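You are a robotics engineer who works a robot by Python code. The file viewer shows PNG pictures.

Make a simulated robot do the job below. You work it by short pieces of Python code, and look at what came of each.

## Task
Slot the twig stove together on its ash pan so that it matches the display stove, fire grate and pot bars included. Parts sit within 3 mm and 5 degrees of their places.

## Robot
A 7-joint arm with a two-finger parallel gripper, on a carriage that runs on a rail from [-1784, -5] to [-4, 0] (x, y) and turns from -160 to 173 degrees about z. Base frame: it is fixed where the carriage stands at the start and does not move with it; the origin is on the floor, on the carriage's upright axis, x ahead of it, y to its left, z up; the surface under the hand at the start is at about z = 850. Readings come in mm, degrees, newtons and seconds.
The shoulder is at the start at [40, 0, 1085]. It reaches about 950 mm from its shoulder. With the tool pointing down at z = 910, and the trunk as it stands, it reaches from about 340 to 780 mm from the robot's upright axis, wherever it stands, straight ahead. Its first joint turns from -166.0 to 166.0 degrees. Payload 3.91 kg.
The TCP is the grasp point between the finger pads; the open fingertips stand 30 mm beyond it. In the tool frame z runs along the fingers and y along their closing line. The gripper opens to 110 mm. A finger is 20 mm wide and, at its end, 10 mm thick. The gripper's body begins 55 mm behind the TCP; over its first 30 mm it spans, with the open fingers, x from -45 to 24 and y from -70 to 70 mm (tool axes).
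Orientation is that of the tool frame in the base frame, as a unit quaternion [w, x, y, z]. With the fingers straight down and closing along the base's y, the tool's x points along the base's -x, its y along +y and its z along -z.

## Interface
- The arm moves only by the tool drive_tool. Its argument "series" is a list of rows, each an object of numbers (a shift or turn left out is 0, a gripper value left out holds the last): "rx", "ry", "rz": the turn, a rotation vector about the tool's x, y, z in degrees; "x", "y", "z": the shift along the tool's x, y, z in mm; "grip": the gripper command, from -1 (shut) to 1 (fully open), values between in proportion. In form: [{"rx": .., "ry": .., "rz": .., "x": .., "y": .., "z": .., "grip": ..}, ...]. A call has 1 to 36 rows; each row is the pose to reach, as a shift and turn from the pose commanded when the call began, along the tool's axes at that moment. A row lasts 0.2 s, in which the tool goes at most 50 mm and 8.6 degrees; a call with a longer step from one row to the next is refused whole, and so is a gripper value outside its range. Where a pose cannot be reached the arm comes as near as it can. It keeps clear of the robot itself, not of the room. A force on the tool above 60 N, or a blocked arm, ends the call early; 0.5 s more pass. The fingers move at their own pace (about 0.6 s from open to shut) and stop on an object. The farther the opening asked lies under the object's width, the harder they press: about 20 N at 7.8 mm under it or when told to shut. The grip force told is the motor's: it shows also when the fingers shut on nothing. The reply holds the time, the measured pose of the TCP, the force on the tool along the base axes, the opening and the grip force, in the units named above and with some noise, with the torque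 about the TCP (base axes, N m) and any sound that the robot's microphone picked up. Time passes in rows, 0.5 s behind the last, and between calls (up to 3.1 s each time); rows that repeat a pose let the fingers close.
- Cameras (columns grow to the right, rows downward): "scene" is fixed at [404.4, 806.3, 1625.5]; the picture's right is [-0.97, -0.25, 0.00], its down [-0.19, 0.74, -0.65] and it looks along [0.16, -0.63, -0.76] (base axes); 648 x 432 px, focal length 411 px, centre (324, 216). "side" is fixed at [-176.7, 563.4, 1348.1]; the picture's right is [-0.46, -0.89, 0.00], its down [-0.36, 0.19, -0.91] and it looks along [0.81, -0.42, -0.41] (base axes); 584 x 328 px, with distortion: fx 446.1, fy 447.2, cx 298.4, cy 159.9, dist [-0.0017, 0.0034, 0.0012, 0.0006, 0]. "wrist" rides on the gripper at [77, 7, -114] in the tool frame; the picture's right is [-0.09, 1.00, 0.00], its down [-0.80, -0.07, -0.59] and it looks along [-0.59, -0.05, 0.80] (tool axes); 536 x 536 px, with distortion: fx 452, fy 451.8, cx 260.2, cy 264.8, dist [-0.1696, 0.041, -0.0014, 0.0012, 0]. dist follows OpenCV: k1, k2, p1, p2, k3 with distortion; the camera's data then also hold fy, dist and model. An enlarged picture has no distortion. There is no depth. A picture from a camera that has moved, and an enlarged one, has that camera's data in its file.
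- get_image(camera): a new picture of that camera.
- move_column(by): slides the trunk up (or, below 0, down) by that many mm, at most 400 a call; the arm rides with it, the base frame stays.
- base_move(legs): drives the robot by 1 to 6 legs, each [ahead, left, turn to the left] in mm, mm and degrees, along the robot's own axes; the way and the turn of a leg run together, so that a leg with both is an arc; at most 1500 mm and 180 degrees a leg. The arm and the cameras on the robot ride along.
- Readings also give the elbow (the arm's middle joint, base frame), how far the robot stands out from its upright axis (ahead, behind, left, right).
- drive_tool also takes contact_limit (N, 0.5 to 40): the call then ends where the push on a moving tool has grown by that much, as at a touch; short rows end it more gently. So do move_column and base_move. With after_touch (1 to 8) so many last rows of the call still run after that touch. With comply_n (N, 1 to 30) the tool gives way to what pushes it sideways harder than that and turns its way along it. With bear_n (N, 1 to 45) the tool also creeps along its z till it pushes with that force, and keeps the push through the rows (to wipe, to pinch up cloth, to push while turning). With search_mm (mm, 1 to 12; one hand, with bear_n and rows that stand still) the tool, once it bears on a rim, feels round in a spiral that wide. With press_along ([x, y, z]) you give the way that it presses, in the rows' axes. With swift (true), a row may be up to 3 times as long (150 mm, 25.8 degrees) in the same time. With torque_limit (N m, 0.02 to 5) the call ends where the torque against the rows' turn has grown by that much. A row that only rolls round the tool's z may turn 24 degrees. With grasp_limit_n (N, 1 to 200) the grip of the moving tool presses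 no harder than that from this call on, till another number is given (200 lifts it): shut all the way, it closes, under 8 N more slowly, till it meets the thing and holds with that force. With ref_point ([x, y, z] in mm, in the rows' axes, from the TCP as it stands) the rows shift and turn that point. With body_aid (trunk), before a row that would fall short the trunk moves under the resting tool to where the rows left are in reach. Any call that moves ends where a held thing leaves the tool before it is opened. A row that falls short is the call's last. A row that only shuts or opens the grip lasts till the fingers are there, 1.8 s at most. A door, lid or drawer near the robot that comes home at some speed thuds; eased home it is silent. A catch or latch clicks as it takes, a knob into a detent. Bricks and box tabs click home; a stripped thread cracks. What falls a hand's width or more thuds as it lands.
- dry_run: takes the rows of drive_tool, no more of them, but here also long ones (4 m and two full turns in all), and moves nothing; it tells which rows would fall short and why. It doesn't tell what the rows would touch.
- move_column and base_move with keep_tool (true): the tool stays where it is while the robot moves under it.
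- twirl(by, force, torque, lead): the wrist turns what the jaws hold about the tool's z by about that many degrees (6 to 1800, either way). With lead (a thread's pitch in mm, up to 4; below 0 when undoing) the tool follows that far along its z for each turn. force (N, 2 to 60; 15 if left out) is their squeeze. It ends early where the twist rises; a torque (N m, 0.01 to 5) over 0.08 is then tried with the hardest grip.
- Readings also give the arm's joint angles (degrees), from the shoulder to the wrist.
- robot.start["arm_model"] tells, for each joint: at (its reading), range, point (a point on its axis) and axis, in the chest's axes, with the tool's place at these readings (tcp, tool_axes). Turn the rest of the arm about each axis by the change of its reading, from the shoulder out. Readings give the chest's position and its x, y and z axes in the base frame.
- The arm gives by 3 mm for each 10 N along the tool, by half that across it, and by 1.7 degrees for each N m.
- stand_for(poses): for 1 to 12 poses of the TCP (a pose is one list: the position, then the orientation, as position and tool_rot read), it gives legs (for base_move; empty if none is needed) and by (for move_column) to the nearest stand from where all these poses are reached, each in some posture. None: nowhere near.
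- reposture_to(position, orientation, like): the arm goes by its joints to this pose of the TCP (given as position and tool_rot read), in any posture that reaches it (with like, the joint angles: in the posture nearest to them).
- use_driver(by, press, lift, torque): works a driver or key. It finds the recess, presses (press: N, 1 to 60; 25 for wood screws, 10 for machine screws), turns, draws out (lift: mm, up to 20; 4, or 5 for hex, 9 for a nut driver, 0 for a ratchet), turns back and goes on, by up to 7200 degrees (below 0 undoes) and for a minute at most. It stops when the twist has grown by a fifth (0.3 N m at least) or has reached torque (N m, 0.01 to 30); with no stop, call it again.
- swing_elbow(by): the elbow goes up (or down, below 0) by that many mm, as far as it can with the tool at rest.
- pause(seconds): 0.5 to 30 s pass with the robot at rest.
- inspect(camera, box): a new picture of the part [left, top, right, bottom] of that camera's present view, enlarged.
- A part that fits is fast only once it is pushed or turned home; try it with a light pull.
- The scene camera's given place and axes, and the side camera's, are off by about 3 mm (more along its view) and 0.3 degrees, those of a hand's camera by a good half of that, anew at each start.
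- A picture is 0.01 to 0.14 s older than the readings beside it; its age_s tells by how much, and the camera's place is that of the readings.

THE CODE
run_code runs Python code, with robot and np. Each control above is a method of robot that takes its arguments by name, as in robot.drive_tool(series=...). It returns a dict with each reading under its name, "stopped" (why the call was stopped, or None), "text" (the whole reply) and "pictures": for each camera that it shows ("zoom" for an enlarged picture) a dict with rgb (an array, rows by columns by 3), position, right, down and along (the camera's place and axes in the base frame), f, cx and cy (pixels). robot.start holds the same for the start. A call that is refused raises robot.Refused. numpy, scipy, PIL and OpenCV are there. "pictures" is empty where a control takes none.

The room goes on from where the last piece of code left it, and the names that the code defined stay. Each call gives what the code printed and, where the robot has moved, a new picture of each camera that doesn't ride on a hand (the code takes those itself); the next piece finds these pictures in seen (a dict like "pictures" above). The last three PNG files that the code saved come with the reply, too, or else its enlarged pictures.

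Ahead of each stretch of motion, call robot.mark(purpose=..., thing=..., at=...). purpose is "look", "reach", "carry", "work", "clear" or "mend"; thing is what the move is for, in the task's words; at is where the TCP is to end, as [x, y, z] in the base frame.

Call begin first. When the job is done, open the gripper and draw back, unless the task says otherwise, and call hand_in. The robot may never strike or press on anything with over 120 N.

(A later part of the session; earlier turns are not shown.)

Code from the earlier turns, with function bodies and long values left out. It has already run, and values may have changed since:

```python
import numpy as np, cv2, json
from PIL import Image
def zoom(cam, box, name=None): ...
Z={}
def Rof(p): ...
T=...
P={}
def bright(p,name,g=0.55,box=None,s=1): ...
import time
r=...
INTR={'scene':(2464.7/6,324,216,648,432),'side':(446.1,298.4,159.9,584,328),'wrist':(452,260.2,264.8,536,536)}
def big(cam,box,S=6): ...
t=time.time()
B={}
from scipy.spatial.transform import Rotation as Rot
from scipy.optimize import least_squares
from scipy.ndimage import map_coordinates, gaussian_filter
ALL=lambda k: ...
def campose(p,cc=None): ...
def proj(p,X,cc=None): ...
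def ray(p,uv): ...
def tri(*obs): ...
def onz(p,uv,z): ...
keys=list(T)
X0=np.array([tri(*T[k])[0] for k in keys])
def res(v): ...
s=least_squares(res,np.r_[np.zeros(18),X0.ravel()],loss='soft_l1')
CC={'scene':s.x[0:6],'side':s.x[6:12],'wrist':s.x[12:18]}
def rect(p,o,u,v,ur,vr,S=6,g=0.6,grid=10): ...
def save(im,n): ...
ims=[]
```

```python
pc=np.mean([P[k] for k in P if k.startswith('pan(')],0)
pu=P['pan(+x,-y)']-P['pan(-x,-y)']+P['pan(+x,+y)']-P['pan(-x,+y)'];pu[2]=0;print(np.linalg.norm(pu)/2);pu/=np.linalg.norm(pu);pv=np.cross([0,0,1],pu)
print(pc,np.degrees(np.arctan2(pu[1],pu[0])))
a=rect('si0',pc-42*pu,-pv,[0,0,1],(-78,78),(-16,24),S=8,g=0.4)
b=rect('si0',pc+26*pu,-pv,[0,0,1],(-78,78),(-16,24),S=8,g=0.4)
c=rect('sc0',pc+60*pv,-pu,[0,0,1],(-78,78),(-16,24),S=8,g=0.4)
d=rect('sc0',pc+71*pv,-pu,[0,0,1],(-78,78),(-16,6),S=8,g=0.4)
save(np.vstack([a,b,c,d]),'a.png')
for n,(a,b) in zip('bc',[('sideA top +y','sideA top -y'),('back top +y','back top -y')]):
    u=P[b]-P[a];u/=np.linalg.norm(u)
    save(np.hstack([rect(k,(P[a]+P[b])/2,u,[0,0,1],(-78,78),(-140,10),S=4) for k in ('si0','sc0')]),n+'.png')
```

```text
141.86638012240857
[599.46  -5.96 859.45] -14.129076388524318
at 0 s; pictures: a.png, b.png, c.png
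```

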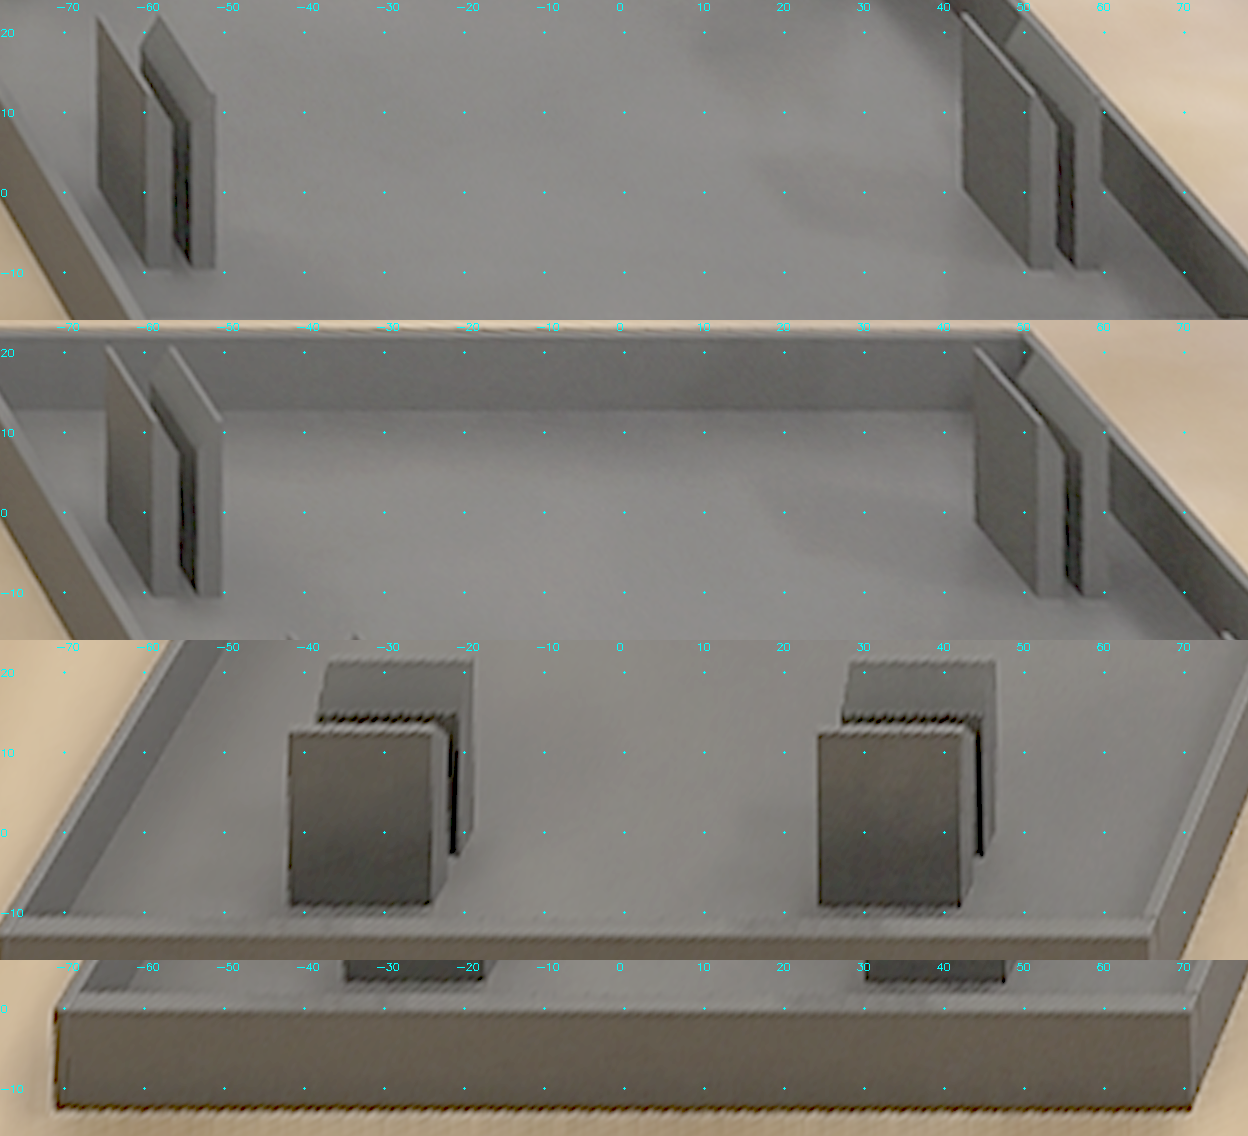

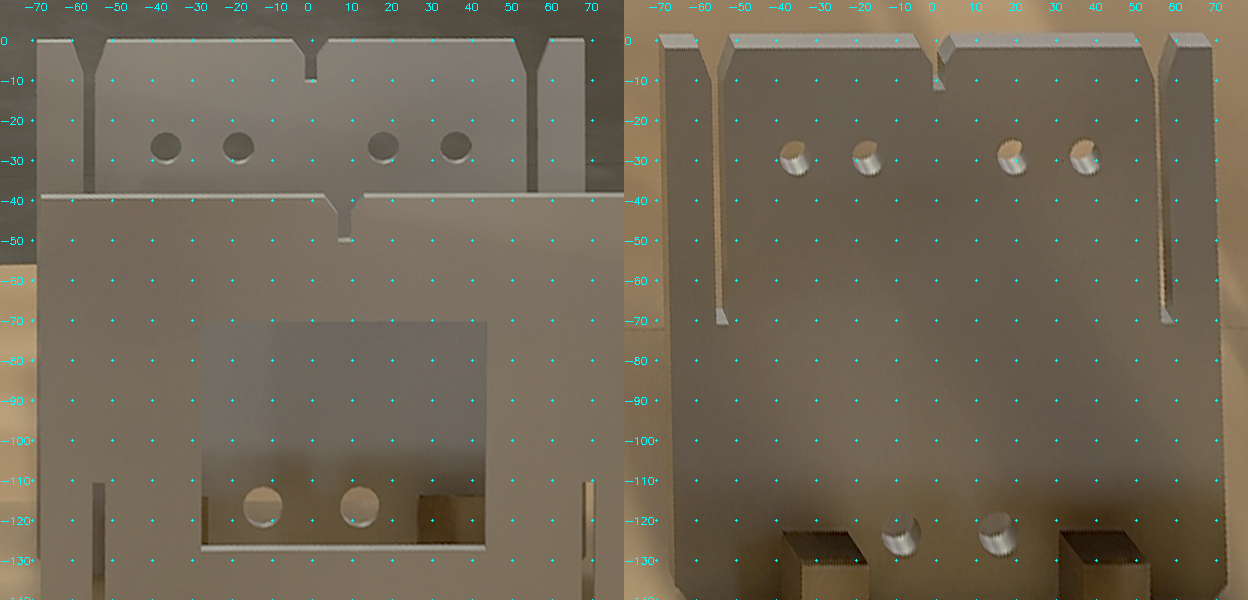

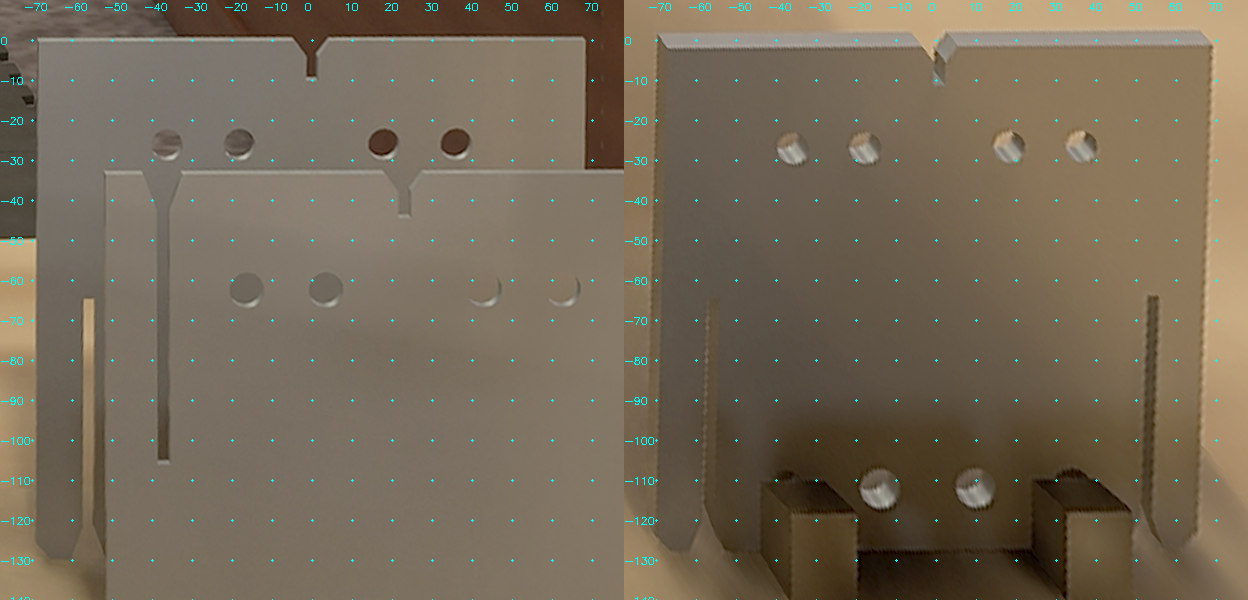

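```python
D=dict(W=68.3,H=130.,S=55.3,sw=1.4,t=1.0,pan=71.,cu=33.3,cg=1.25,ch=22.,G=52.9,tabL=14.,tabH=20.,tabT=1.5,bH=26.)
def circ(u,v,r,n=12): return [(u+r*np.cos(a),v+r*np.sin(a)) for a in np.arange(n)*2*np.pi/n]
def rectp(a,b,c,d): return [(a,c),(b,c),(b,d),(a,d)]
def model(kind,D=D):
    # prisms: (loops,(w0,w1),(iu,iv,iw),edges?) ; plates: x along, y normal, z up from bottom edge
    W,H,S,sw,t=D['W'],D['H'],D['S'],D['sw'],D['t'];XZ=(0,2,1)
    def top(c,H,dep,cd): return [(c+sw+3,H),(c+sw,H-cd),(c+sw,H-dep),(c-sw,H-dep),(c-sw,H-cd),(c-sw-3,H)]
    def bot(c,dep,cd): return [(c-sw-3,0),(c-sw,cd),(c-sw,dep),(c+sw,dep),(c+sw,cd),(c+sw+3,0)]
    if kind=='side':
        o=[(-W,3.5),(-W+3.5,0),(W-3.5,0),(W,3.5),(W,H)]+top(S,H,65.3,8)+top(0,H,10,4)+top(-S,H,65.3,8)+[(-W,H)]
        return [([o],(-t,t),XZ,1)]
    if kind in('back','win'):
        o=[(-W,3.5),(-W+3.5,0)]+bot(-S,65.3,8)+bot(S,65.3,8)+[(W-3.5,0),(W,3.5),(W,H)]+top(0,H,10,4)+[(-W,H)]
        return [([o]+([rectp(-32.1,32.1,50,102)] if kind=='win' else []),(-t,t),XZ,1)]
    if kind in('barL','barU'):
        h=D['bH']
        o=[(-W,0)]+(bot(0,13.3,4) if kind=='barU' else [])+[(W,0),(W,h-6),(W-6,h)]+(top(0,h,13.3,4) if kind=='barL' else [])+[(-W+6,h),(-W,h-6)]
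        return [([o],(-t,t),XZ,1)]
    if kind=='grate':
        G=D['G']
        return [([rectp(-G,G,-G,G)],(0,2),(0,1,2),1),([rectp(-D['tabL'],D['tabL'],2,2+D['tabH'])],(-D['tabT'],D['tabT']),XZ,1)]
    if kind=='pan':
        a=D['pan'];m=[([rectp(-a,a,-a,a)],(-2,10),(0,1,2),2),([rectp(-a+2,a-2,-a+2,a-2)],(0,10),(0,1,2),2),([rectp(-a,a,-a,a)],(-2,0),(0,1,2),0)]
        for b in [(-a,a,-a,-a+2),(-a,a,a-2,a),(-a,-a+2,-a,a),(a-2,a,-a,a)]: m.append(([rectp(*b)],(0,10),(0,1,2),0))
        g,h=D['cg'],D['ch']
        for su in(-1,1):
            for sv in(-1,1):
                for s in(-1,1):
                    c=sv*S
                    m.append(([[(c+s*g,0),(c+s*(g+3),0),(c+s*(g+3),h),(c+s*g,h-3.5)]],(su*D['cu']-9,su*D['cu']+9),(1,2,0),1))
        return m
    if kind=='rack' or kind=='rackb':
        h=22 if kind=='rack' else 10
        return [([rectp(c-8.5,c+8.5,-1,h+.5)],(-8.5,8.5),XZ,0) for c in(-34,34)]
    if kind[0]=='hand':
        w=kind[1]/2;m=[]
        for s in(-1,1):
            m.append(([[(s*w,31),(s*(w+11),31),(s*(w+11),8),(s*(w+17),3),(s*(w+17),-55),(s*w,-55)]],(-11,11),(1,2,0),0))
        m.append(([rectp(-25,25,-72,72)],(-102,-54),(0,1,2),0));m.append(([rectp(-46,38,-38,38)],(-260,-100),(0,1,2),0));m.append(([rectp(-46,0,-30,30)],(-110,-70),(0,1,2),0))
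        return m
def edges(m):
    A=[];Bq=[]
    for loops,(w0,w1),ax,e in m:
        if not e: continue
        def pt(p,w):
            x=[0,0,0];x[ax[0]]=p[0];x[ax[1]]=p[1];x[ax[2]]=w;return x
        for L in loops:
            for i in range(len(L)):
                p,q=L[i],L[(i+1)%len(L)]
                A+=[pt(p,w0),pt(p,w1),pt(p,w0)];Bq+=[pt(q,w0),pt(q,w1),pt(p,w1)]
    return np.array(A,float),np.array(Bq,float)
def inpoly(pts,loops):
    ins=np.zeros(len(pts),bool);x,y=pts[:,0],pts[:,1]
    for L in loops:
        for i in range(len(L)):
            (x1,y1),(x2,y2)=L[i],L[(i+1)%len(L)]
            if y1==y2: continue
            ins^=((y1>y)!=(y2>y))&(x<(x2-x1)*(y-y1)/(y2-y1)+x1)
    return ins
def hidden(X,o,objs):
    hid=np.zeros(len(X),bool)
    for m,Tm in objs:
        Xl=(X-Tm[:3,3])@Tm[:3,:3];ol=(o-Tm[:3,3])@Tm[:3,:3]
        d=ol-Xl;Ln=np.linalg.norm(d,axis=1);d/=Ln[:,None];d[np.abs(d)<1e-9]=1e-9
        for loops,(w0,w1),ax,e in m:
            if e==2: continue
            q=np.array(loops[0]);lo=np.r_[q.min(0),w0]+0.02;hi=np.r_[q.max(0),w1]-0.02
            x=Xl[:,list(ax)];dd=d[:,list(ax)]
            t1=(lo-x)/dd;t2=(hi-x)/dd
            a=np.maximum(np.minimum(t1,t2).max(1),0.15);b=np.minimum(np.maximum(t1,t2).min(1),Ln)
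            i=np.where((b>a)&~hid)[0]
            if len(i)==0: continue
            for f in (0.0,0.01,0.1,0.3,0.5,0.7,0.9,1.0):
                hid[i]|=inpoly((x[i]+dd[i]*(a[i]+f*(b[i]-a[i]))[:,None])[:,:2],loops)
    return hid
def mk(p,yaw=0,lean=0,pitch=0):
    Tm=np.eye(4);Tm[:3,:3]=Rot.from_euler('ZXY',[yaw,lean,pitch],degrees=True).as_matrix();Tm[:3,3]=p;return Tm
def un(Tm): return np.r_[Tm[:3,3],Rot.from_matrix(Tm[:3,:3]).as_euler('ZXY',degrees=True)]
def ap(Tm,X): return np.asarray(X,float)@Tm[:3,:3].T+Tm[:3,3]
def samples(p,kind,Tm,occ,step=3.0):
    p=ALL(p);m=model(kind);A,Bq=edges(m);L=np.linalg.norm(Bq-A,axis=1);ei=[];f=[]
    for i,l in enumerate(L):
        if l<4: continue
        n=max(1,int((l-2)/step));ei+=[i]*n;f+=list((1+(l-2)*(np.arange(n)+0.5)/n)/l)
    ei=np.array(ei);f=np.array(f)
    X=ap(Tm,A[ei]+(Bq-A)[ei]*f[:,None]);X2=X+((Bq-A)[ei]/L[ei,None])@Tm[:3,:3].T*0.5
    o,R=campose(p);uv=proj(p,X);tg=proj(p,X2)-uv;tl=np.linalg.norm(tg,axis=1);tg/=tl[:,None]
    h,w=p['rgb'].shape[:2]
    ok=(uv[:,0]>12)&(uv[:,1]>12)&(uv[:,0]<w-12)&(uv[:,1]<h-12)&(((X-o)@R[2])>20)&(tl*2*L[ei]>8)
    ok[ok]=~hidden(X[ok],o,[(m,Tm)]+[(model(k),t) for k,t in occ])
    return ei[ok],f[ok],uv[ok],tg[ok]
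def match(p,uv,tg,sig,thr=1.6):
    p=ALL(p)
    if '_g' not in p: p['_g']=[gaussian_filter((p['rgb'][...,c]/255.).astype(np.float32)**0.6*255,0.7) for c in range(3)]
    n=np.c_[-tg[:,1],tg[:,0]];Rr=max(2.5,2.5*sig);ds=np.arange(-Rr-1,Rr+1.01,0.5)
    pts=uv[:,None,None,:]+ds[None,:,None,None]*n[:,None,None,:]+np.arange(-2,3)[None,None,:,None]*tg[:,None,None,:]-0.5
    pr=np.stack([map_coordinates(g,[pts[...,1],pts[...,0]],order=1,mode='nearest').mean(2) for g in p['_g']],-1)
    g=np.sqrt(((pr[:,2:]-pr[:,:-2])**2).mean(-1));d=ds[1:-1]
    pk=(g[:,1:-1]>=g[:,:-2])&(g[:,1:-1]>g[:,2:])&(g[:,1:-1]>thr)&(g[:,1:-1]>0.25*g.max(1,keepdims=True))
    sc=pk*np.sqrt(g[:,1:-1])*np.exp(-d[1:-1]**2/2/sig**2);j=sc.argmax(1)+1;i=np.arange(len(uv))
    a,b,c=g[i,j-1],g[i,j],g[i,j+1];off=d[j]+0.5*np.clip(0.5*(a-c)/np.minimum(a-2*b+c,-1e-6),-1,1)
    return sc.max(1)>0,uv+off[:,None]*n,n,np.clip(b/6,0.3,1)
def collect(pics,kind,Tm,occ,sig_mm):
    out=[]
    for p in pics:
        p=ALL(p);ei,f,uv,tg=samples(p,kind,Tm,occ+p.get('occ',[]))
        if len(ei)==0: continue
        k=p['f']/np.linalg.norm(Tm[:3,3]-campose(p)[0])
        ok,q,n,w=match(p,uv,tg,max(1.0,sig_mm*k))
        out.append((p,ei[ok],f[ok],q[ok],n[ok],w[ok],len(ei)))
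    return out
def eres(obs,AB,Tm,cc=None):
    A,Bq=AB
    return np.concatenate([((proj(p,ap(Tm,A[ei]+(Bq-A)[ei]*f[:,None]),cc)-q)*n).sum(1)*w for p,ei,f,q,n,w,_ in obs])
def fit(pics,kind,T0,occ=[],sigs=(1.5,1,0.7,0.5,0.35,0.3),prior=(5,5,5,3,3,3),verbose=True):
    v0=un(T0);v=v0.copy();AB=edges(model(kind))
    for sg in sigs:
        obs=collect(pics,kind,mk(v[:3],*v[3:]),occ,sg)
        s=least_squares(lambda x:np.r_[eres(obs,AB,mk(x[:3],*x[3:])),(x-v0)/np.array(prior)],v,loss='cauchy',f_scale=max(0.5,sg*1.5));v=s.x
    if verbose: print(kind,v,'n',[(len(o[1]),o[6]) for o in obs],'mad',[round(float(np.median(np.abs(eres([o],AB,mk(v[:3],*v[3:]))))),2) for o in obs if len(o[1])])
    return mk(v[:3],*v[3:])
def overlay(p,items,occ=[],name=None,s=2,g=0.55,pad=25,maxw=1300):
    p=ALL(p);U=[]
    for i,(k,t) in enumerate(items):
        U.append(samples(p,k,t,occ+p.get('occ',[])+[x for j,x in enumerate(items) if j!=i])[2])
    a=np.vstack(U);l,t_=np.maximum(a.min(0)-pad,0).astype(int);r,b=(a.max(0)+pad).astype(int)
    im=(((p['rgb'][t_:b,l:r]/255.)**g)*255).astype(np.uint8);s=min(s,maxw/im.shape[1],1000/im.shape[0]);im=cv2.resize(im,None,fx=s,fy=s,interpolation=cv2.INTER_CUBIC)
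    cols=[(0,255,0),(255,0,0),(0,255,255),(255,0,255),(255,255,0),(0,120,255),(255,128,0),(255,255,255)]
    for i,uv in enumerate(U):
        for u in uv: cv2.circle(im,(int(((u[0]-l)*s-.5)*16),int(((u[1]-t_)*s-.5)*16)),10,cols[i%8],-1,cv2.LINE_AA,4)
    if name: save(im,name)
    return im
KIND=dict(pan='pan',sideA='side',sideB='side',back='back',win='win',barL='barL',barU='barU',grate='grate')
O={}
O['pan']=mk(pc-[0,0,10],-14.13)
for k,ln in [('sideA',2.2),('sideB',1.5),('back',-0.7),('win',-0.2)]:
    a,b=P[k+' top +y'],P[k+' top -y'];d=a-b
    O[k]=mk((a+b)/2,np.degrees(np.arctan2(d[1],d[0])),ln)@mk([0,0,-130])
for k in('barL','barU'):
    d=P[k+' bot +y']-P[k+' top -y'];O[k]=mk(P[k+' bot +y'],np.degrees(np.arctan2(d[1],d[0])))@mk([-68.3,-0.7,0])
O['grate']=mk(np.mean([P['gr%d'%i] for i in(1,2,3,4)],0)-[0,0,2],127.8)
RACK=[('rack',mk(O[k][:3,3],87.6)) for k in('sideA','sideB','back','win')]+[('rackb',mk(O[k][:3,3],87.6)) for k in('barL','barU')]
others=lambda k:[(KIND[j],O[j]) for j in O if j!=k]+RACK
def pose(r):
    Tm=np.eye(4);q=r['tool_rot'];Tm[:3,:3]=Rot.from_quat([q[1],q[2],q[3],q[0]]).as_matrix();Tm[:3,3]=r['position'];return Tm
B['wr0']['occ']=[(('hand',110),pose(robot.start))]
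t=time.time()
for k in O: O[k]=fit(['sc0','si0']+(['wr0'] if k=='pan' else []),KIND[k],O[k],others(k),sigs=(0.8,0.5,0.35,0.3))
print(time.time()-t)
overlay('sc0',[('pan',O['pan'])],name='a.png',s=2.5)
overlay('sc0',[(KIND[k],O[k]) for k in O if k!='pan'],RACK,name='b.png')
overlay('wr0',[('pan',O['pan'])],name='c.png');
```

```text
pan [599.43  -5.92 849.44 -14.33  -0.12  -0.14] n [(694, 714), (720, 736), (605, 642)] mad [0.37, 0.4, 0.33]
side [761.16 447.3  856.23  87.59   1.77  -0.09] n [(322, 342), (240, 240)] mad [0.13, 0.2]
side [668.88 280.1  856.12  87.54   1.7   -0.11] n [(300, 300), (345, 345)] mad [0.11, 0.31]
back [754.05 276.67 856.11  87.57  -1.01  -0.08] n [(318, 326), (241, 241)] mad [0.12, 0.35]
win [676.13 450.76 856.02  87.55  -0.99  -0.12] n [(422, 432), (415, 460)] mad [0.13, 0.25]
barL [508.42 286.59 855.72  87.53   0.25   0.02] n [(126, 129), (138, 139)] mad [0.15, 0.12]
barU [578.65 283.76 855.67  87.52   0.29   0.03] n [(130, 131), (141, 142)] mad [0.14, 0.16]
grate [536.71 502.71 855.58 127.85  -0.14   0.07] n [(245, 246), (246, 246)] mad [0.36, 0.22]
1.133882761001587
at 0 s; pictures: a.png, b.png, c.png
```

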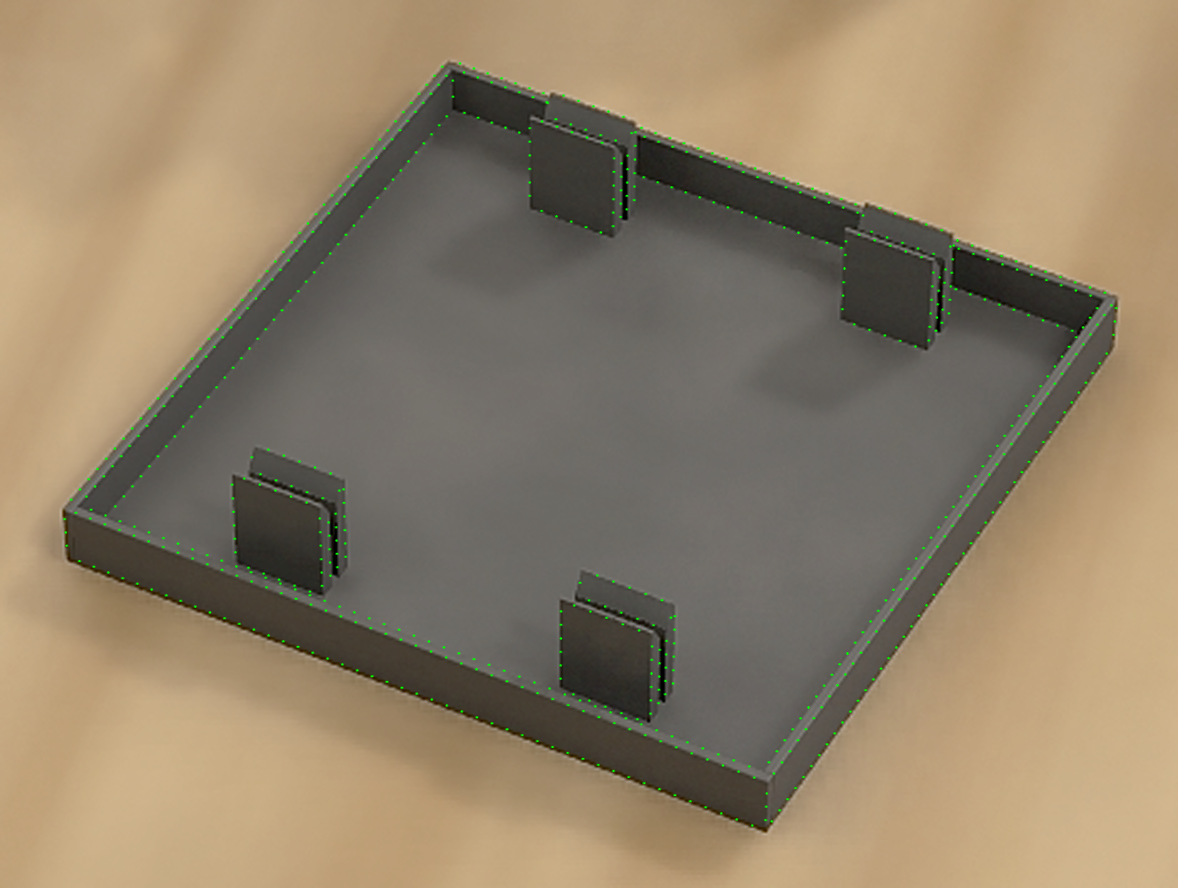

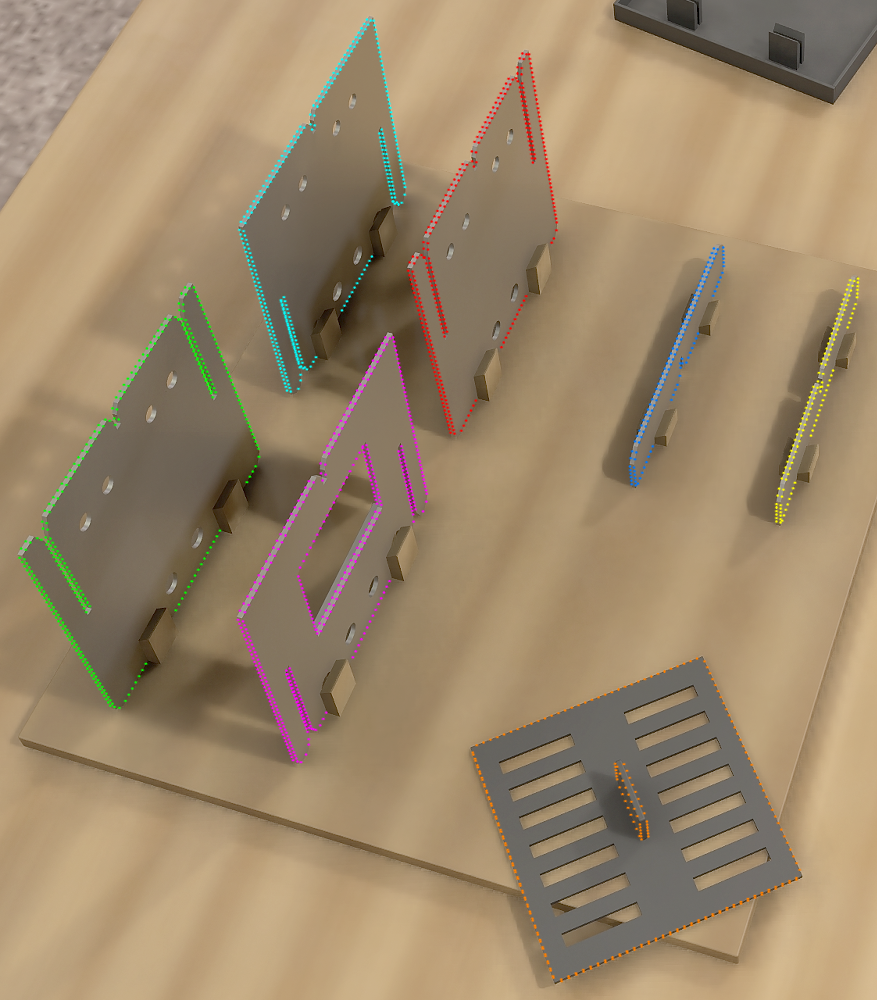

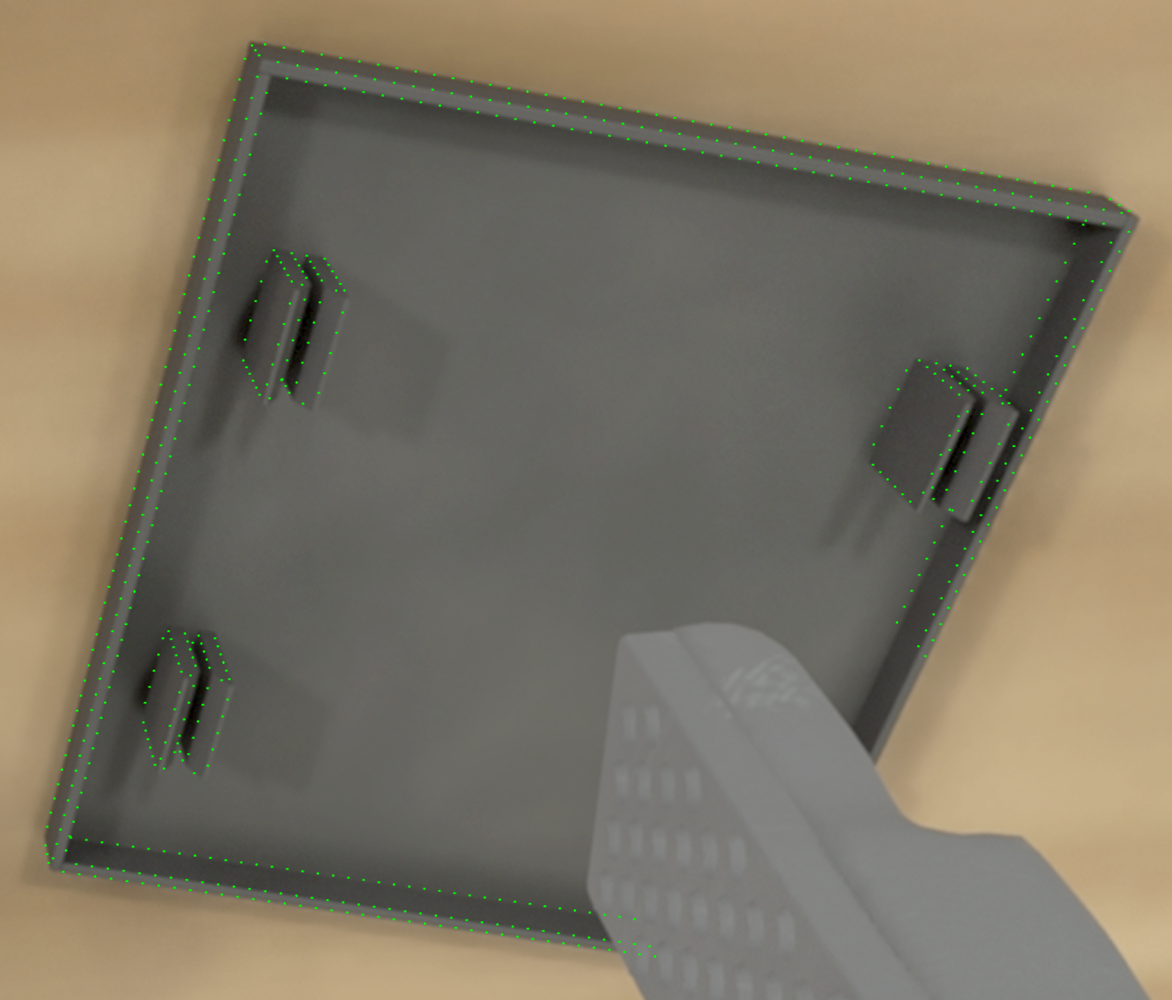

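```python
d=P['disp pan1']-P['disp pan2'];yd=np.degrees(np.arctan2(d[1],d[0]))
DP=mk((P['disp pan1']+P['disp pan2'])/2,yd)@mk([0,-71,-10])
S_=D['S']
PLACE=dict(s1=('side',mk([0,S_,0])),s2=('side',mk([0,-S_,0])),win=('win',mk([-S_,0,0],90)),back=('back',mk([S_,0,0],90)),barL=('barL',mk([0,0,120],90)),barU=('barU',mk([0,0,120])))
O['d_pan']=DP;KIND['d_pan']='pan'
for k,(kd,t) in PLACE.items(): O['d_'+k]=DP@t@mk([0,0,0.5]);KIND['d_'+k]=kd
PICS={k:['sc0','si0']+(['wr0'] if k=='pan' or k[:2]=='d_' else []) for k in O}
for k in O:
    if k[:2]=='d_': O[k]=fit(PICS[k],KIND[k],O[k],others(k),sigs=(0.6,0.4,0.3),prior=(.5,.5,.5,.3,.3,.3),verbose=False)
DK=['W','H','S','sw','t','pan','cu','cg','ch','G','tabL','tabH','tabT','bH']
def joint():
    global CC
    ks=list(O);obs={k:collect(PICS[k],KIND[k],O[k],others(k),0.35) for k in ks}
    v0=np.r_[CC['scene'],CC['side'],CC['wrist'],[D[k] for k in DK],np.concatenate([un(O[k]) for k in ks])];nd=18+len(DK)
    def res(v):
        cc={'scene':v[0:6],'side':v[6:12],'wrist':v[12:18]};d=dict(zip(DK,v[18:nd]));X=dict(zip(ks,v[nd:].reshape(-1,6)))
        r=np.concatenate([eres(obs[k],edges(model(KIND[k],d)),mk(X[k][:3],*X[k][3:]),cc) for k in ks])
        r=np.sign(r)*0.5*np.sqrt(np.log1p((r/0.5)**2))
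        pr=[v[0:6]/[3,3,5,.3,.3,.3],v[6:12]/[3,3,5,.3,.3,.3],v[12:18]/[1.7,1.7,2.5,.17,.17,.17],(v[18:nd]-v0[18:nd])/1.]
        pr+=[X[k][4:]/0.02 for k in('pan','d_pan','grate')]+[[X[k][5]/0.02,(X[k][2]-X['sideB'][2])/0.1] for k in('sideA','sideB','win','back','barL','barU')]+[[(X['pan'][2]-X['d_pan'][2])/0.1]]
        return np.r_[r,np.concatenate(pr)]
    s=least_squares(res,v0,max_nfev=8,x_scale='jac');v=s.x
    CC.update({'scene':v[0:6],'side':v[6:12],'wrist':v[12:18]});D.update(zip(DK,v[18:nd]))
    for k,x in zip(ks,v[nd:].reshape(-1,6)): O[k]=mk(x[:3],*x[3:])
t=time.time()
for i in range(3): joint()
print(time.time()-t,CC,{k:round(float(v),2) for k,v in D.items()})
for k in O: print(k,un(O[k]) if k[:2]!='d_' or k=='d_pan' else un(np.linalg.inv(O['d_pan'])@O[k]))
# fingertips check
H0=pose(robot.start);ims=[]
for k in('sc0','si0','wr0'):
    row=[]
    for s in(-1,1):
        pts=ap(H0,[[x,s*y,z] for x in(-10,10) for y in(55,65) for z in(30,20,10)]);uv=proj(k,pts);c=uv.mean(0);hw=130 if k=='wr0' else 65;sc=260/hw
        M=np.array([[sc,0,260-(c[0]-.5)*sc],[0,sc,260-(c[1]-.5)*sc]]);im=cv2.warpAffine((((B[k]['rgb']/255.)**.55)*255).astype(np.uint8),M,(520,520),flags=cv2.INTER_CUBIC)
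        for u in uv: cv2.circle(im,tuple(np.round((u-c)*sc+260).astype(int).tolist()),2,(255,0,0),-1)
        row.append(im)
    ims.append(np.vstack(row))
save(np.hstack(ims),'a.png')
overlay('wr0',[('grate',O['d_pan']@mk([0,0,22],90))],[(KIND[k],O[k]) for k in O],name='b.png',s=3,g=0.4);
```

```text
10.475457906723022 {'scene': array([ 1.01, -0.21,  4.12, -0.12,  0.07, -0.09]), 'side': array([-2.34, -0.7 ,  6.79,  0.23, -0.03,  0.13]), 'wrist': array([ 0.06, -0.36, -1.84,  0.13, -0.01,  0.14])} {'W': 68.03, 'H': 129.98, 'S': 54.99, 'sw': 1.47, 't': 1.07, 'pan': 70.97, 'cu': 32.98, 'cg': 1.2, 'ch': 21.8, 'G': 52.79, 'tabL': 13.6, 'tabH': 19.25, 'tabT': 1.33, 'bH': 26.01}
pan [598.85  -6.3  851.53 -14.31  -0.01  -0.01]
sideA [760.12 444.54 857.58  87.6    1.55   0.  ]
sideB [668.06 278.4  857.61  87.58   1.53  -0.  ]
back [752.96 274.78 857.62  87.6   -1.19  -0.  ]
win [675.33 448.17 857.6   87.6   -1.21   0.  ]
barL [508.38 285.18 857.61  87.56  -0.07  -0.  ]
barU [578.26 282.23 857.59  87.58  -0.02   0.  ]
grate [536.55 500.07 857.53 127.77   0.    -0.01]
d_pan [ 596.36 -257.19  851.45   29.68   -0.01   -0.  ]
d_s1 [-0.23 54.95  0.32  0.08  0.07  0.08]
d_s2 [  0.34 -53.64  -0.49   0.31   0.98  -0.13]
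d_win [-54.96   0.08   0.46  89.99   0.03  -0.02]
d_back [54.94 -0.02  0.37 89.99  0.02 -0.05]
d_barL [ -0.03  -0.01 120.47  89.96   0.16  -0.04]
d_barU [ -0.09  -0.05 120.42   0.01   0.04   0.  ]
at 0 s; pictures: a.png, b.png
```

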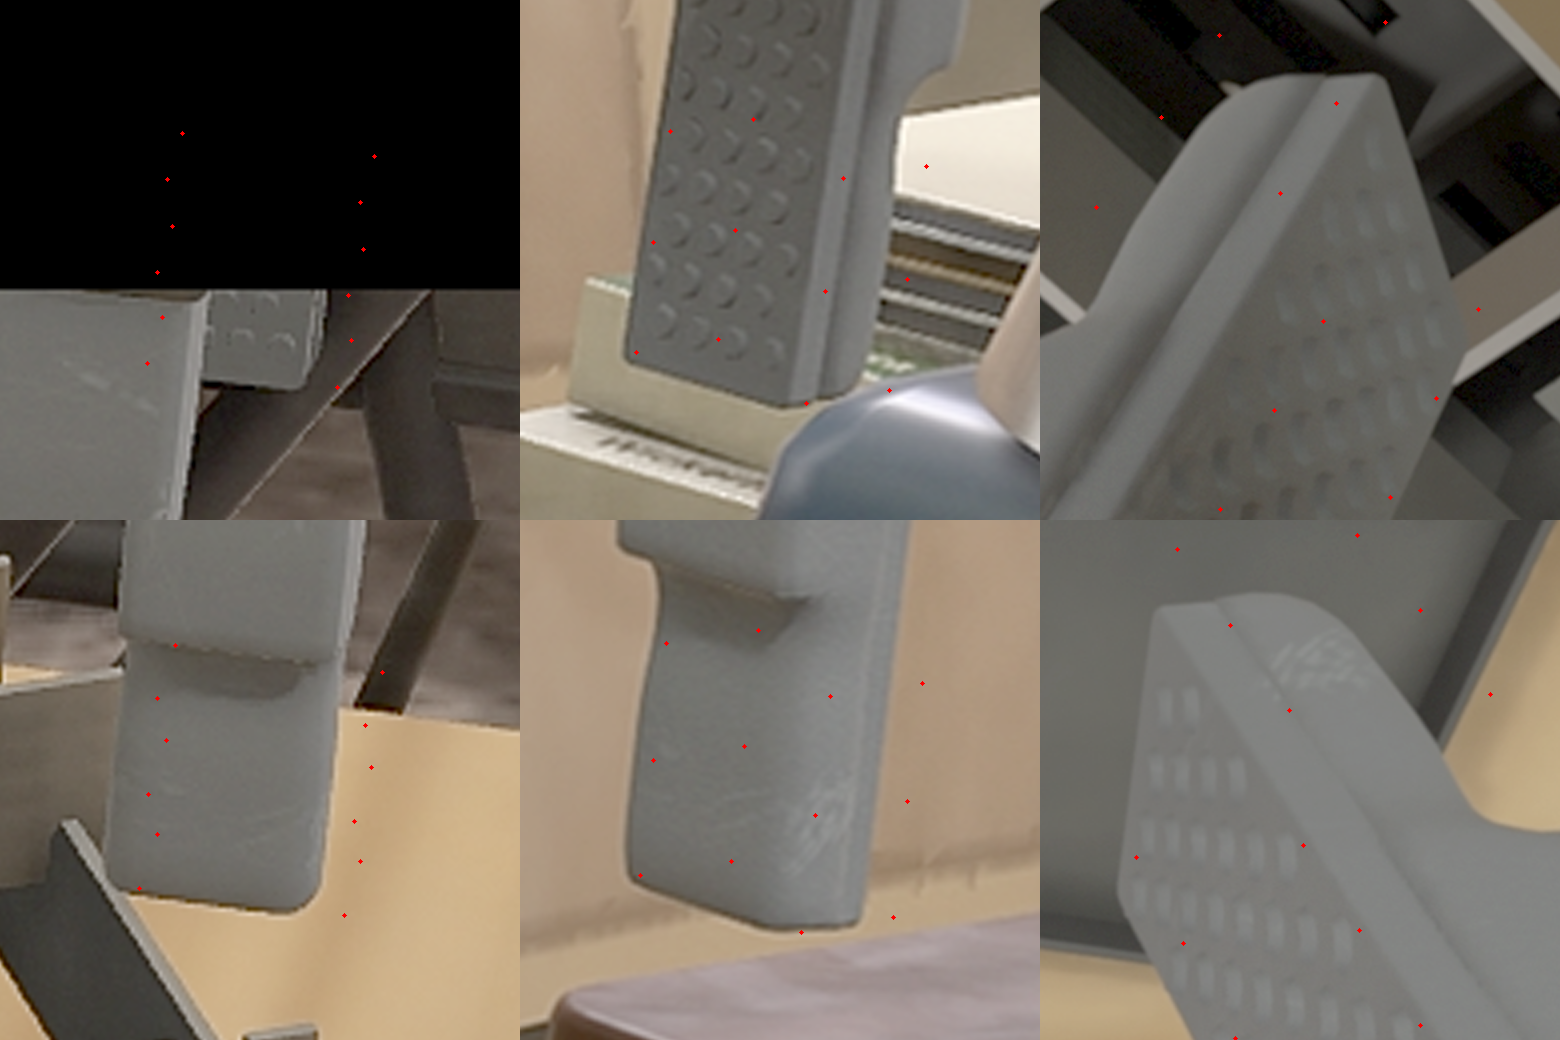

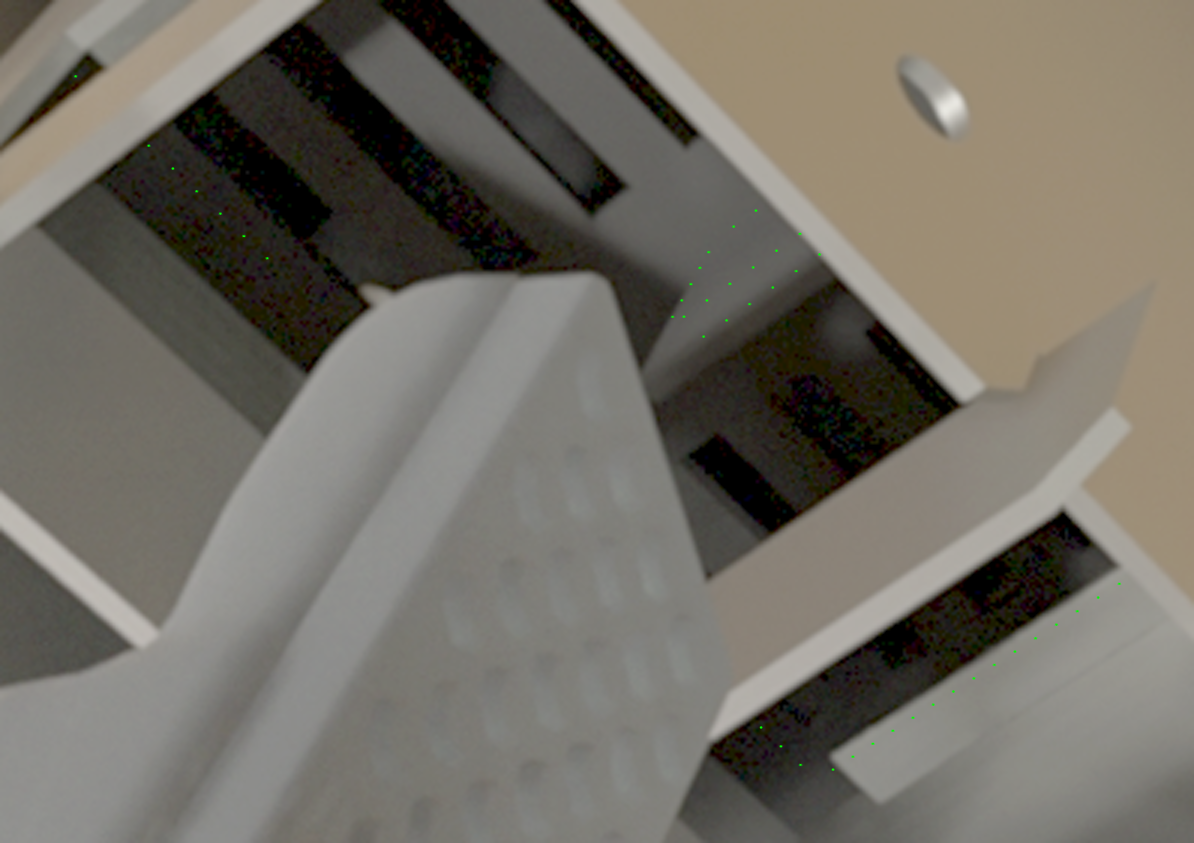

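```python
def avgzoom(cam,box,n=6):
    ps=[zoom(cam,box) for i in range(n)];p=dict(ps[0]);p['rgb']=np.mean([q['rgb'].astype(np.float32) for q in ps],0);p['cam']=cam;return p
Z['wr_in']=avgzoom('wrist',[50,140,200,290],8);bright(Z['wr_in'],'a.png',g=0.4,s=2)
Z['sc_in']=avgzoom('scene',[315,66,387,114],6);bright(Z['sc_in'],'b.png',g=0.4,s=2)
Z['si_in']=avgzoom('side',[420,120,517,175],4);bright(Z['si_in'],'c.png',g=0.4,s=2)
```

```text
at 0 s; pictures: a.png, b.png, c.png
```

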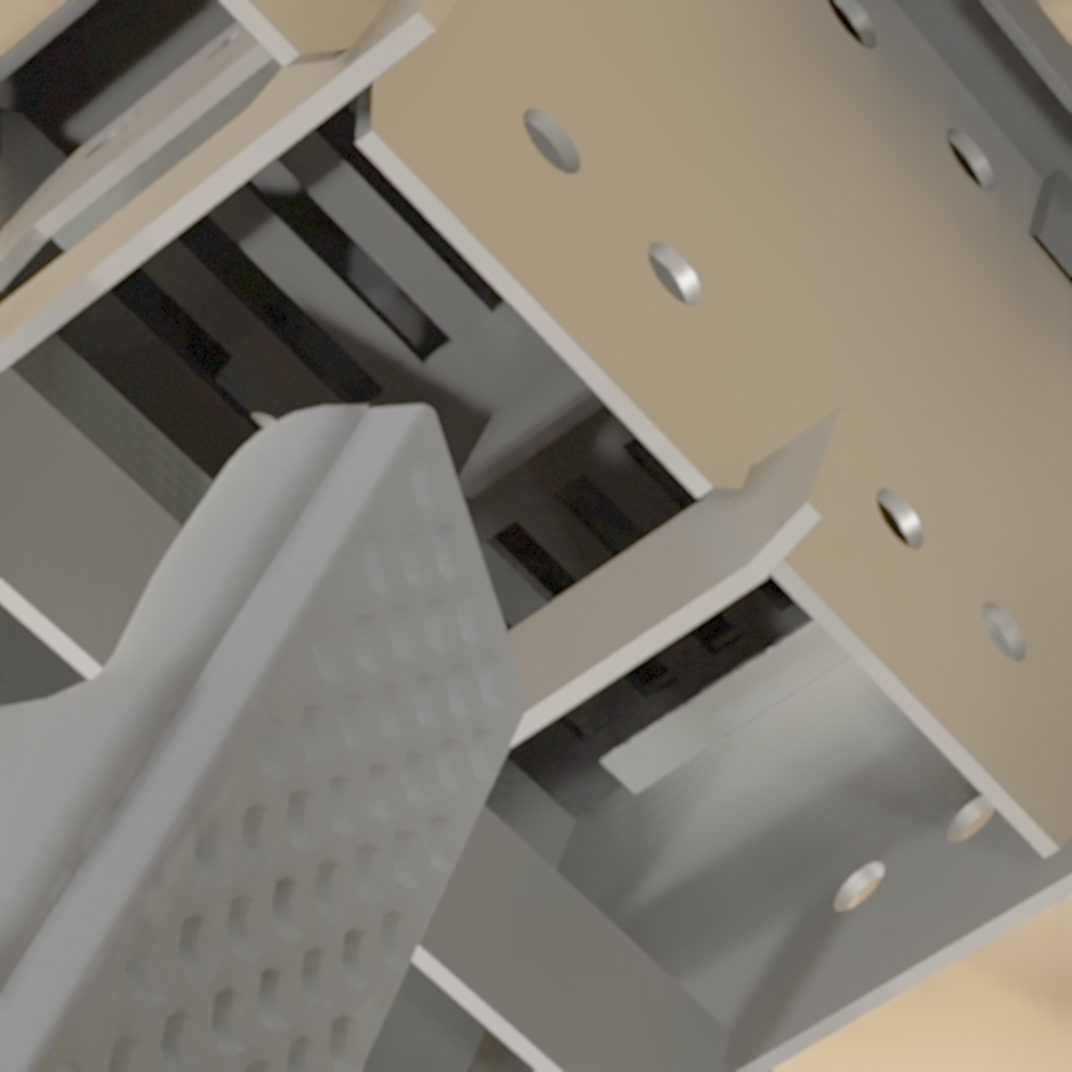

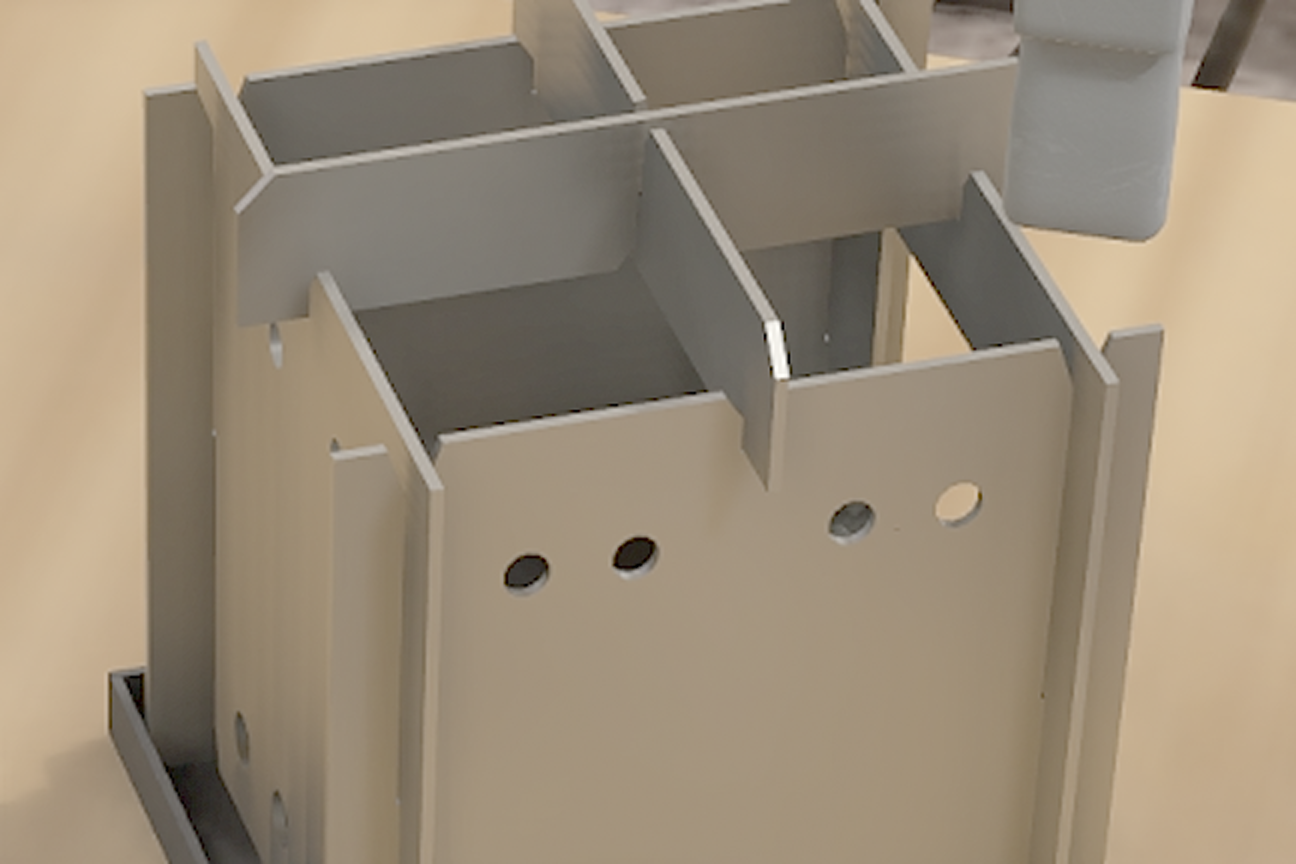

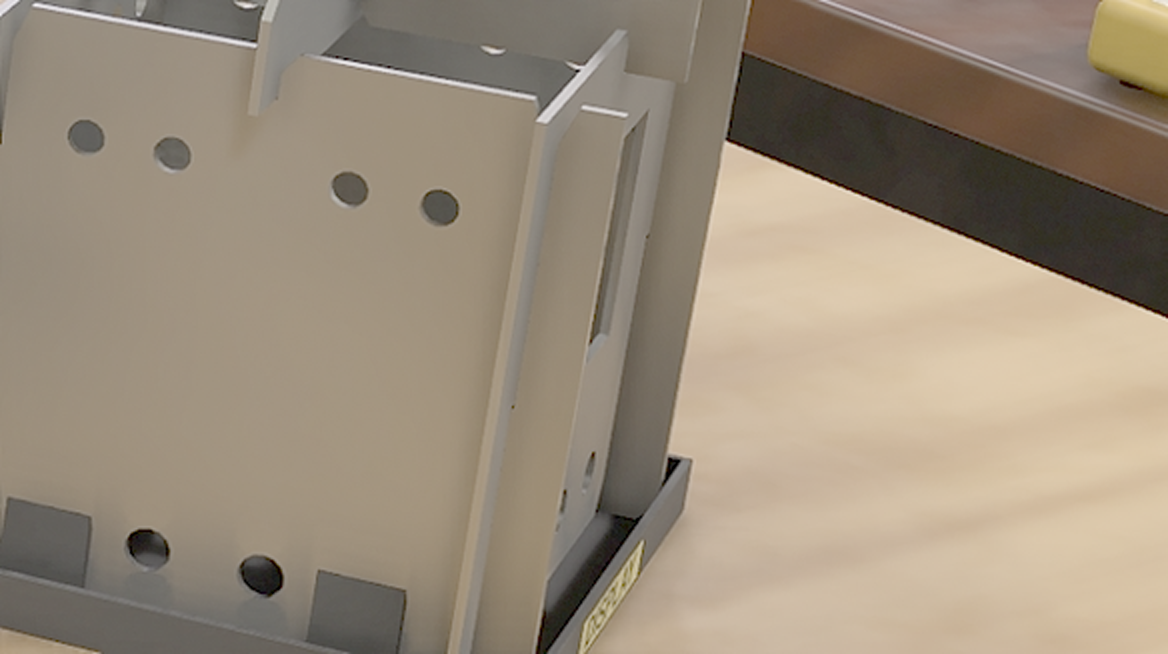

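```python
inv=np.linalg.inv
def onplane(p,uv,Tm,ax,val):
    o,d=ray(p,uv);o=ap(inv(Tm),o);d=Tm[:3,:3].T@d;return o+d*(val-o[ax])/d[ax]
DP=O['d_pan'];h=lambda a,b:(a/2,b/2)
a=onplane('wr_in',h(637,795),DP,0,54);print('lip root',a,onplane('wr_in',h(850,657),DP,0,54),'lip tip',onplane('wr_in',h(599,762),DP,2,a[2]))
print('grate corner',onplane('wr_in',h(577,817),DP,0,52.8),onplane('wr_in',h(577,817),DP,1,-52.8),'edge',onplane('wr_in',h(60,333),DP,1,-52.8),onplane('wr_in',h(213,475),DP,1,-52.8))
print('tab',onplane('wr_in',h(495,412),DP,0,-1.4),onplane('wr_in',h(495,412),DP,1,-13.6))
print('glint',onplane('wr_in',h(253,414),DP,2,30))
CUR=pose(robot.start)
def rowof(Tb,Tt,grip=None):
    Dl=inv(Tb)@Tt;rv=Rot.from_matrix(Dl[:3,:3]).as_rotvec(degrees=True)
    r=dict(x=float(Dl[0,3]),y=float(Dl[1,3]),z=float(Dl[2,3]),rx=float(rv[0]),ry=float(rv[1]),rz=float(rv[2]))
    if grip is not None: r['grip']=float(grip)
    return r
def pq(Tm):
    q=Rot.from_matrix(Tm[:3,:3]).as_quat();return [float(v) for v in list(Tm[:3,3])+[q[3],q[0],q[1],q[2]]]
def grasp(u,v,tilt,camside):
    # tool pose in the plate's frame: fingertip centre at (u,v); tool z leans toward plate +x by tilt; camside +1: camera toward plate +x
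    a=np.radians(tilt);z=np.array([np.sin(a),0,-np.cos(a)]);x=camside*np.array([np.cos(a),0,np.sin(a)]);G=np.eye(4)
    G[:3,:3]=np.c_[x,np.cross(z,x),z];G[:3,3]=np.array([u,0,v])-30*z;return G
for k,ln,g in [('sideB',0,grasp(0,95,0,1)),('sideA',0,grasp(0,95,0,1)),('sideA',0,grasp(-40,110,50,1)),('sideA',-1.3,grasp(-40,110,50,1)),('sideA',-1.3,grasp(-40,110,55,1)),('sideA',-1.3,grasp(-40,110,60,1)),('back',0,grasp(0,95,25,1)),('win',0,grasp(0,105,25,1))]:
    x=un(O[k]);Tt=mk(x[:3],x[3],ln)@g
    wr=ap(Tt,[0,0,-205])
    print(k,ln,Tt[:3,3],wr,np.linalg.norm(wr-[40,0,1085]).round(1),np.hypot(*wr[:2]).round(1))
    print('   ',robot.stand_for(poses=[pq(Tt)])['text']);print('   ',robot.dry_run(series=[rowof(CUR,Tt)])['text'])
```

```text
lip root [ 54.   -39.71  37.85] [54.    1.61 37.41] lip tip [ 46.62 -40.12  37.85]
grate corner [ 52.8  -51.52  35.31] [ 53.48 -52.8   33.49] edge [-42.58 -52.8   33.69] [-16.43 -52.8   33.43]
tab [ -1.4  -13.54  34.06] [ -1.38 -13.6   33.96]
glint [-19.11 -43.4   30.  ]
sideB 0 [668.06 278.4  982.61] [ 668.06  278.4  1187.61] 694.6 723.7
    legs: []
by: 0.0
    every row is in reach
sideA 0 [760.12 444.54 982.58] [ 760.12  444.54 1187.58] 852.5 880.6
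    legs: None
by: None
    would fall short: row 1 (row 1: the arm is stretched; short by 148.0 mm and 21.0 degrees; no clear posture reaches the last pose from here; with body_aid the robot looks for a place from which the rows are in reach)
sideA 0 [757.49 381.61 986.86] [ 750.93  224.71 1118.63] 746.4 783.8
    legs: None
by: None
    every row is in reach
sideA -1.3 [754.56 381.73 986.83] [ 745.01  224.95 1118.57] 740.8 778.2
    legs: None
by: None
    every row is in reach
sideA -1.3 [754.54 380.14 984.75] [ 744.86  212.47 1102.31] 736.4 774.6
    legs: None
by: None
    every row is in reach
sideA -1.3 [754.53 378.73 982.55] [ 744.79  201.45 1085.02] 733.0 771.5
    legs: None
by: None
    every row is in reach
back 0 [752.43 262.11 979.81] [ 748.8   175.55 1165.6 ] 734.7 769.1
    legs: None
by: None
    every row is in reach
win 0 [674.8  435.51 989.78] [ 671.18  348.95 1175.58] 726.9 756.5
    legs: None
by: None
    every row is in reach
at 0 s; pictures: scene, side
```

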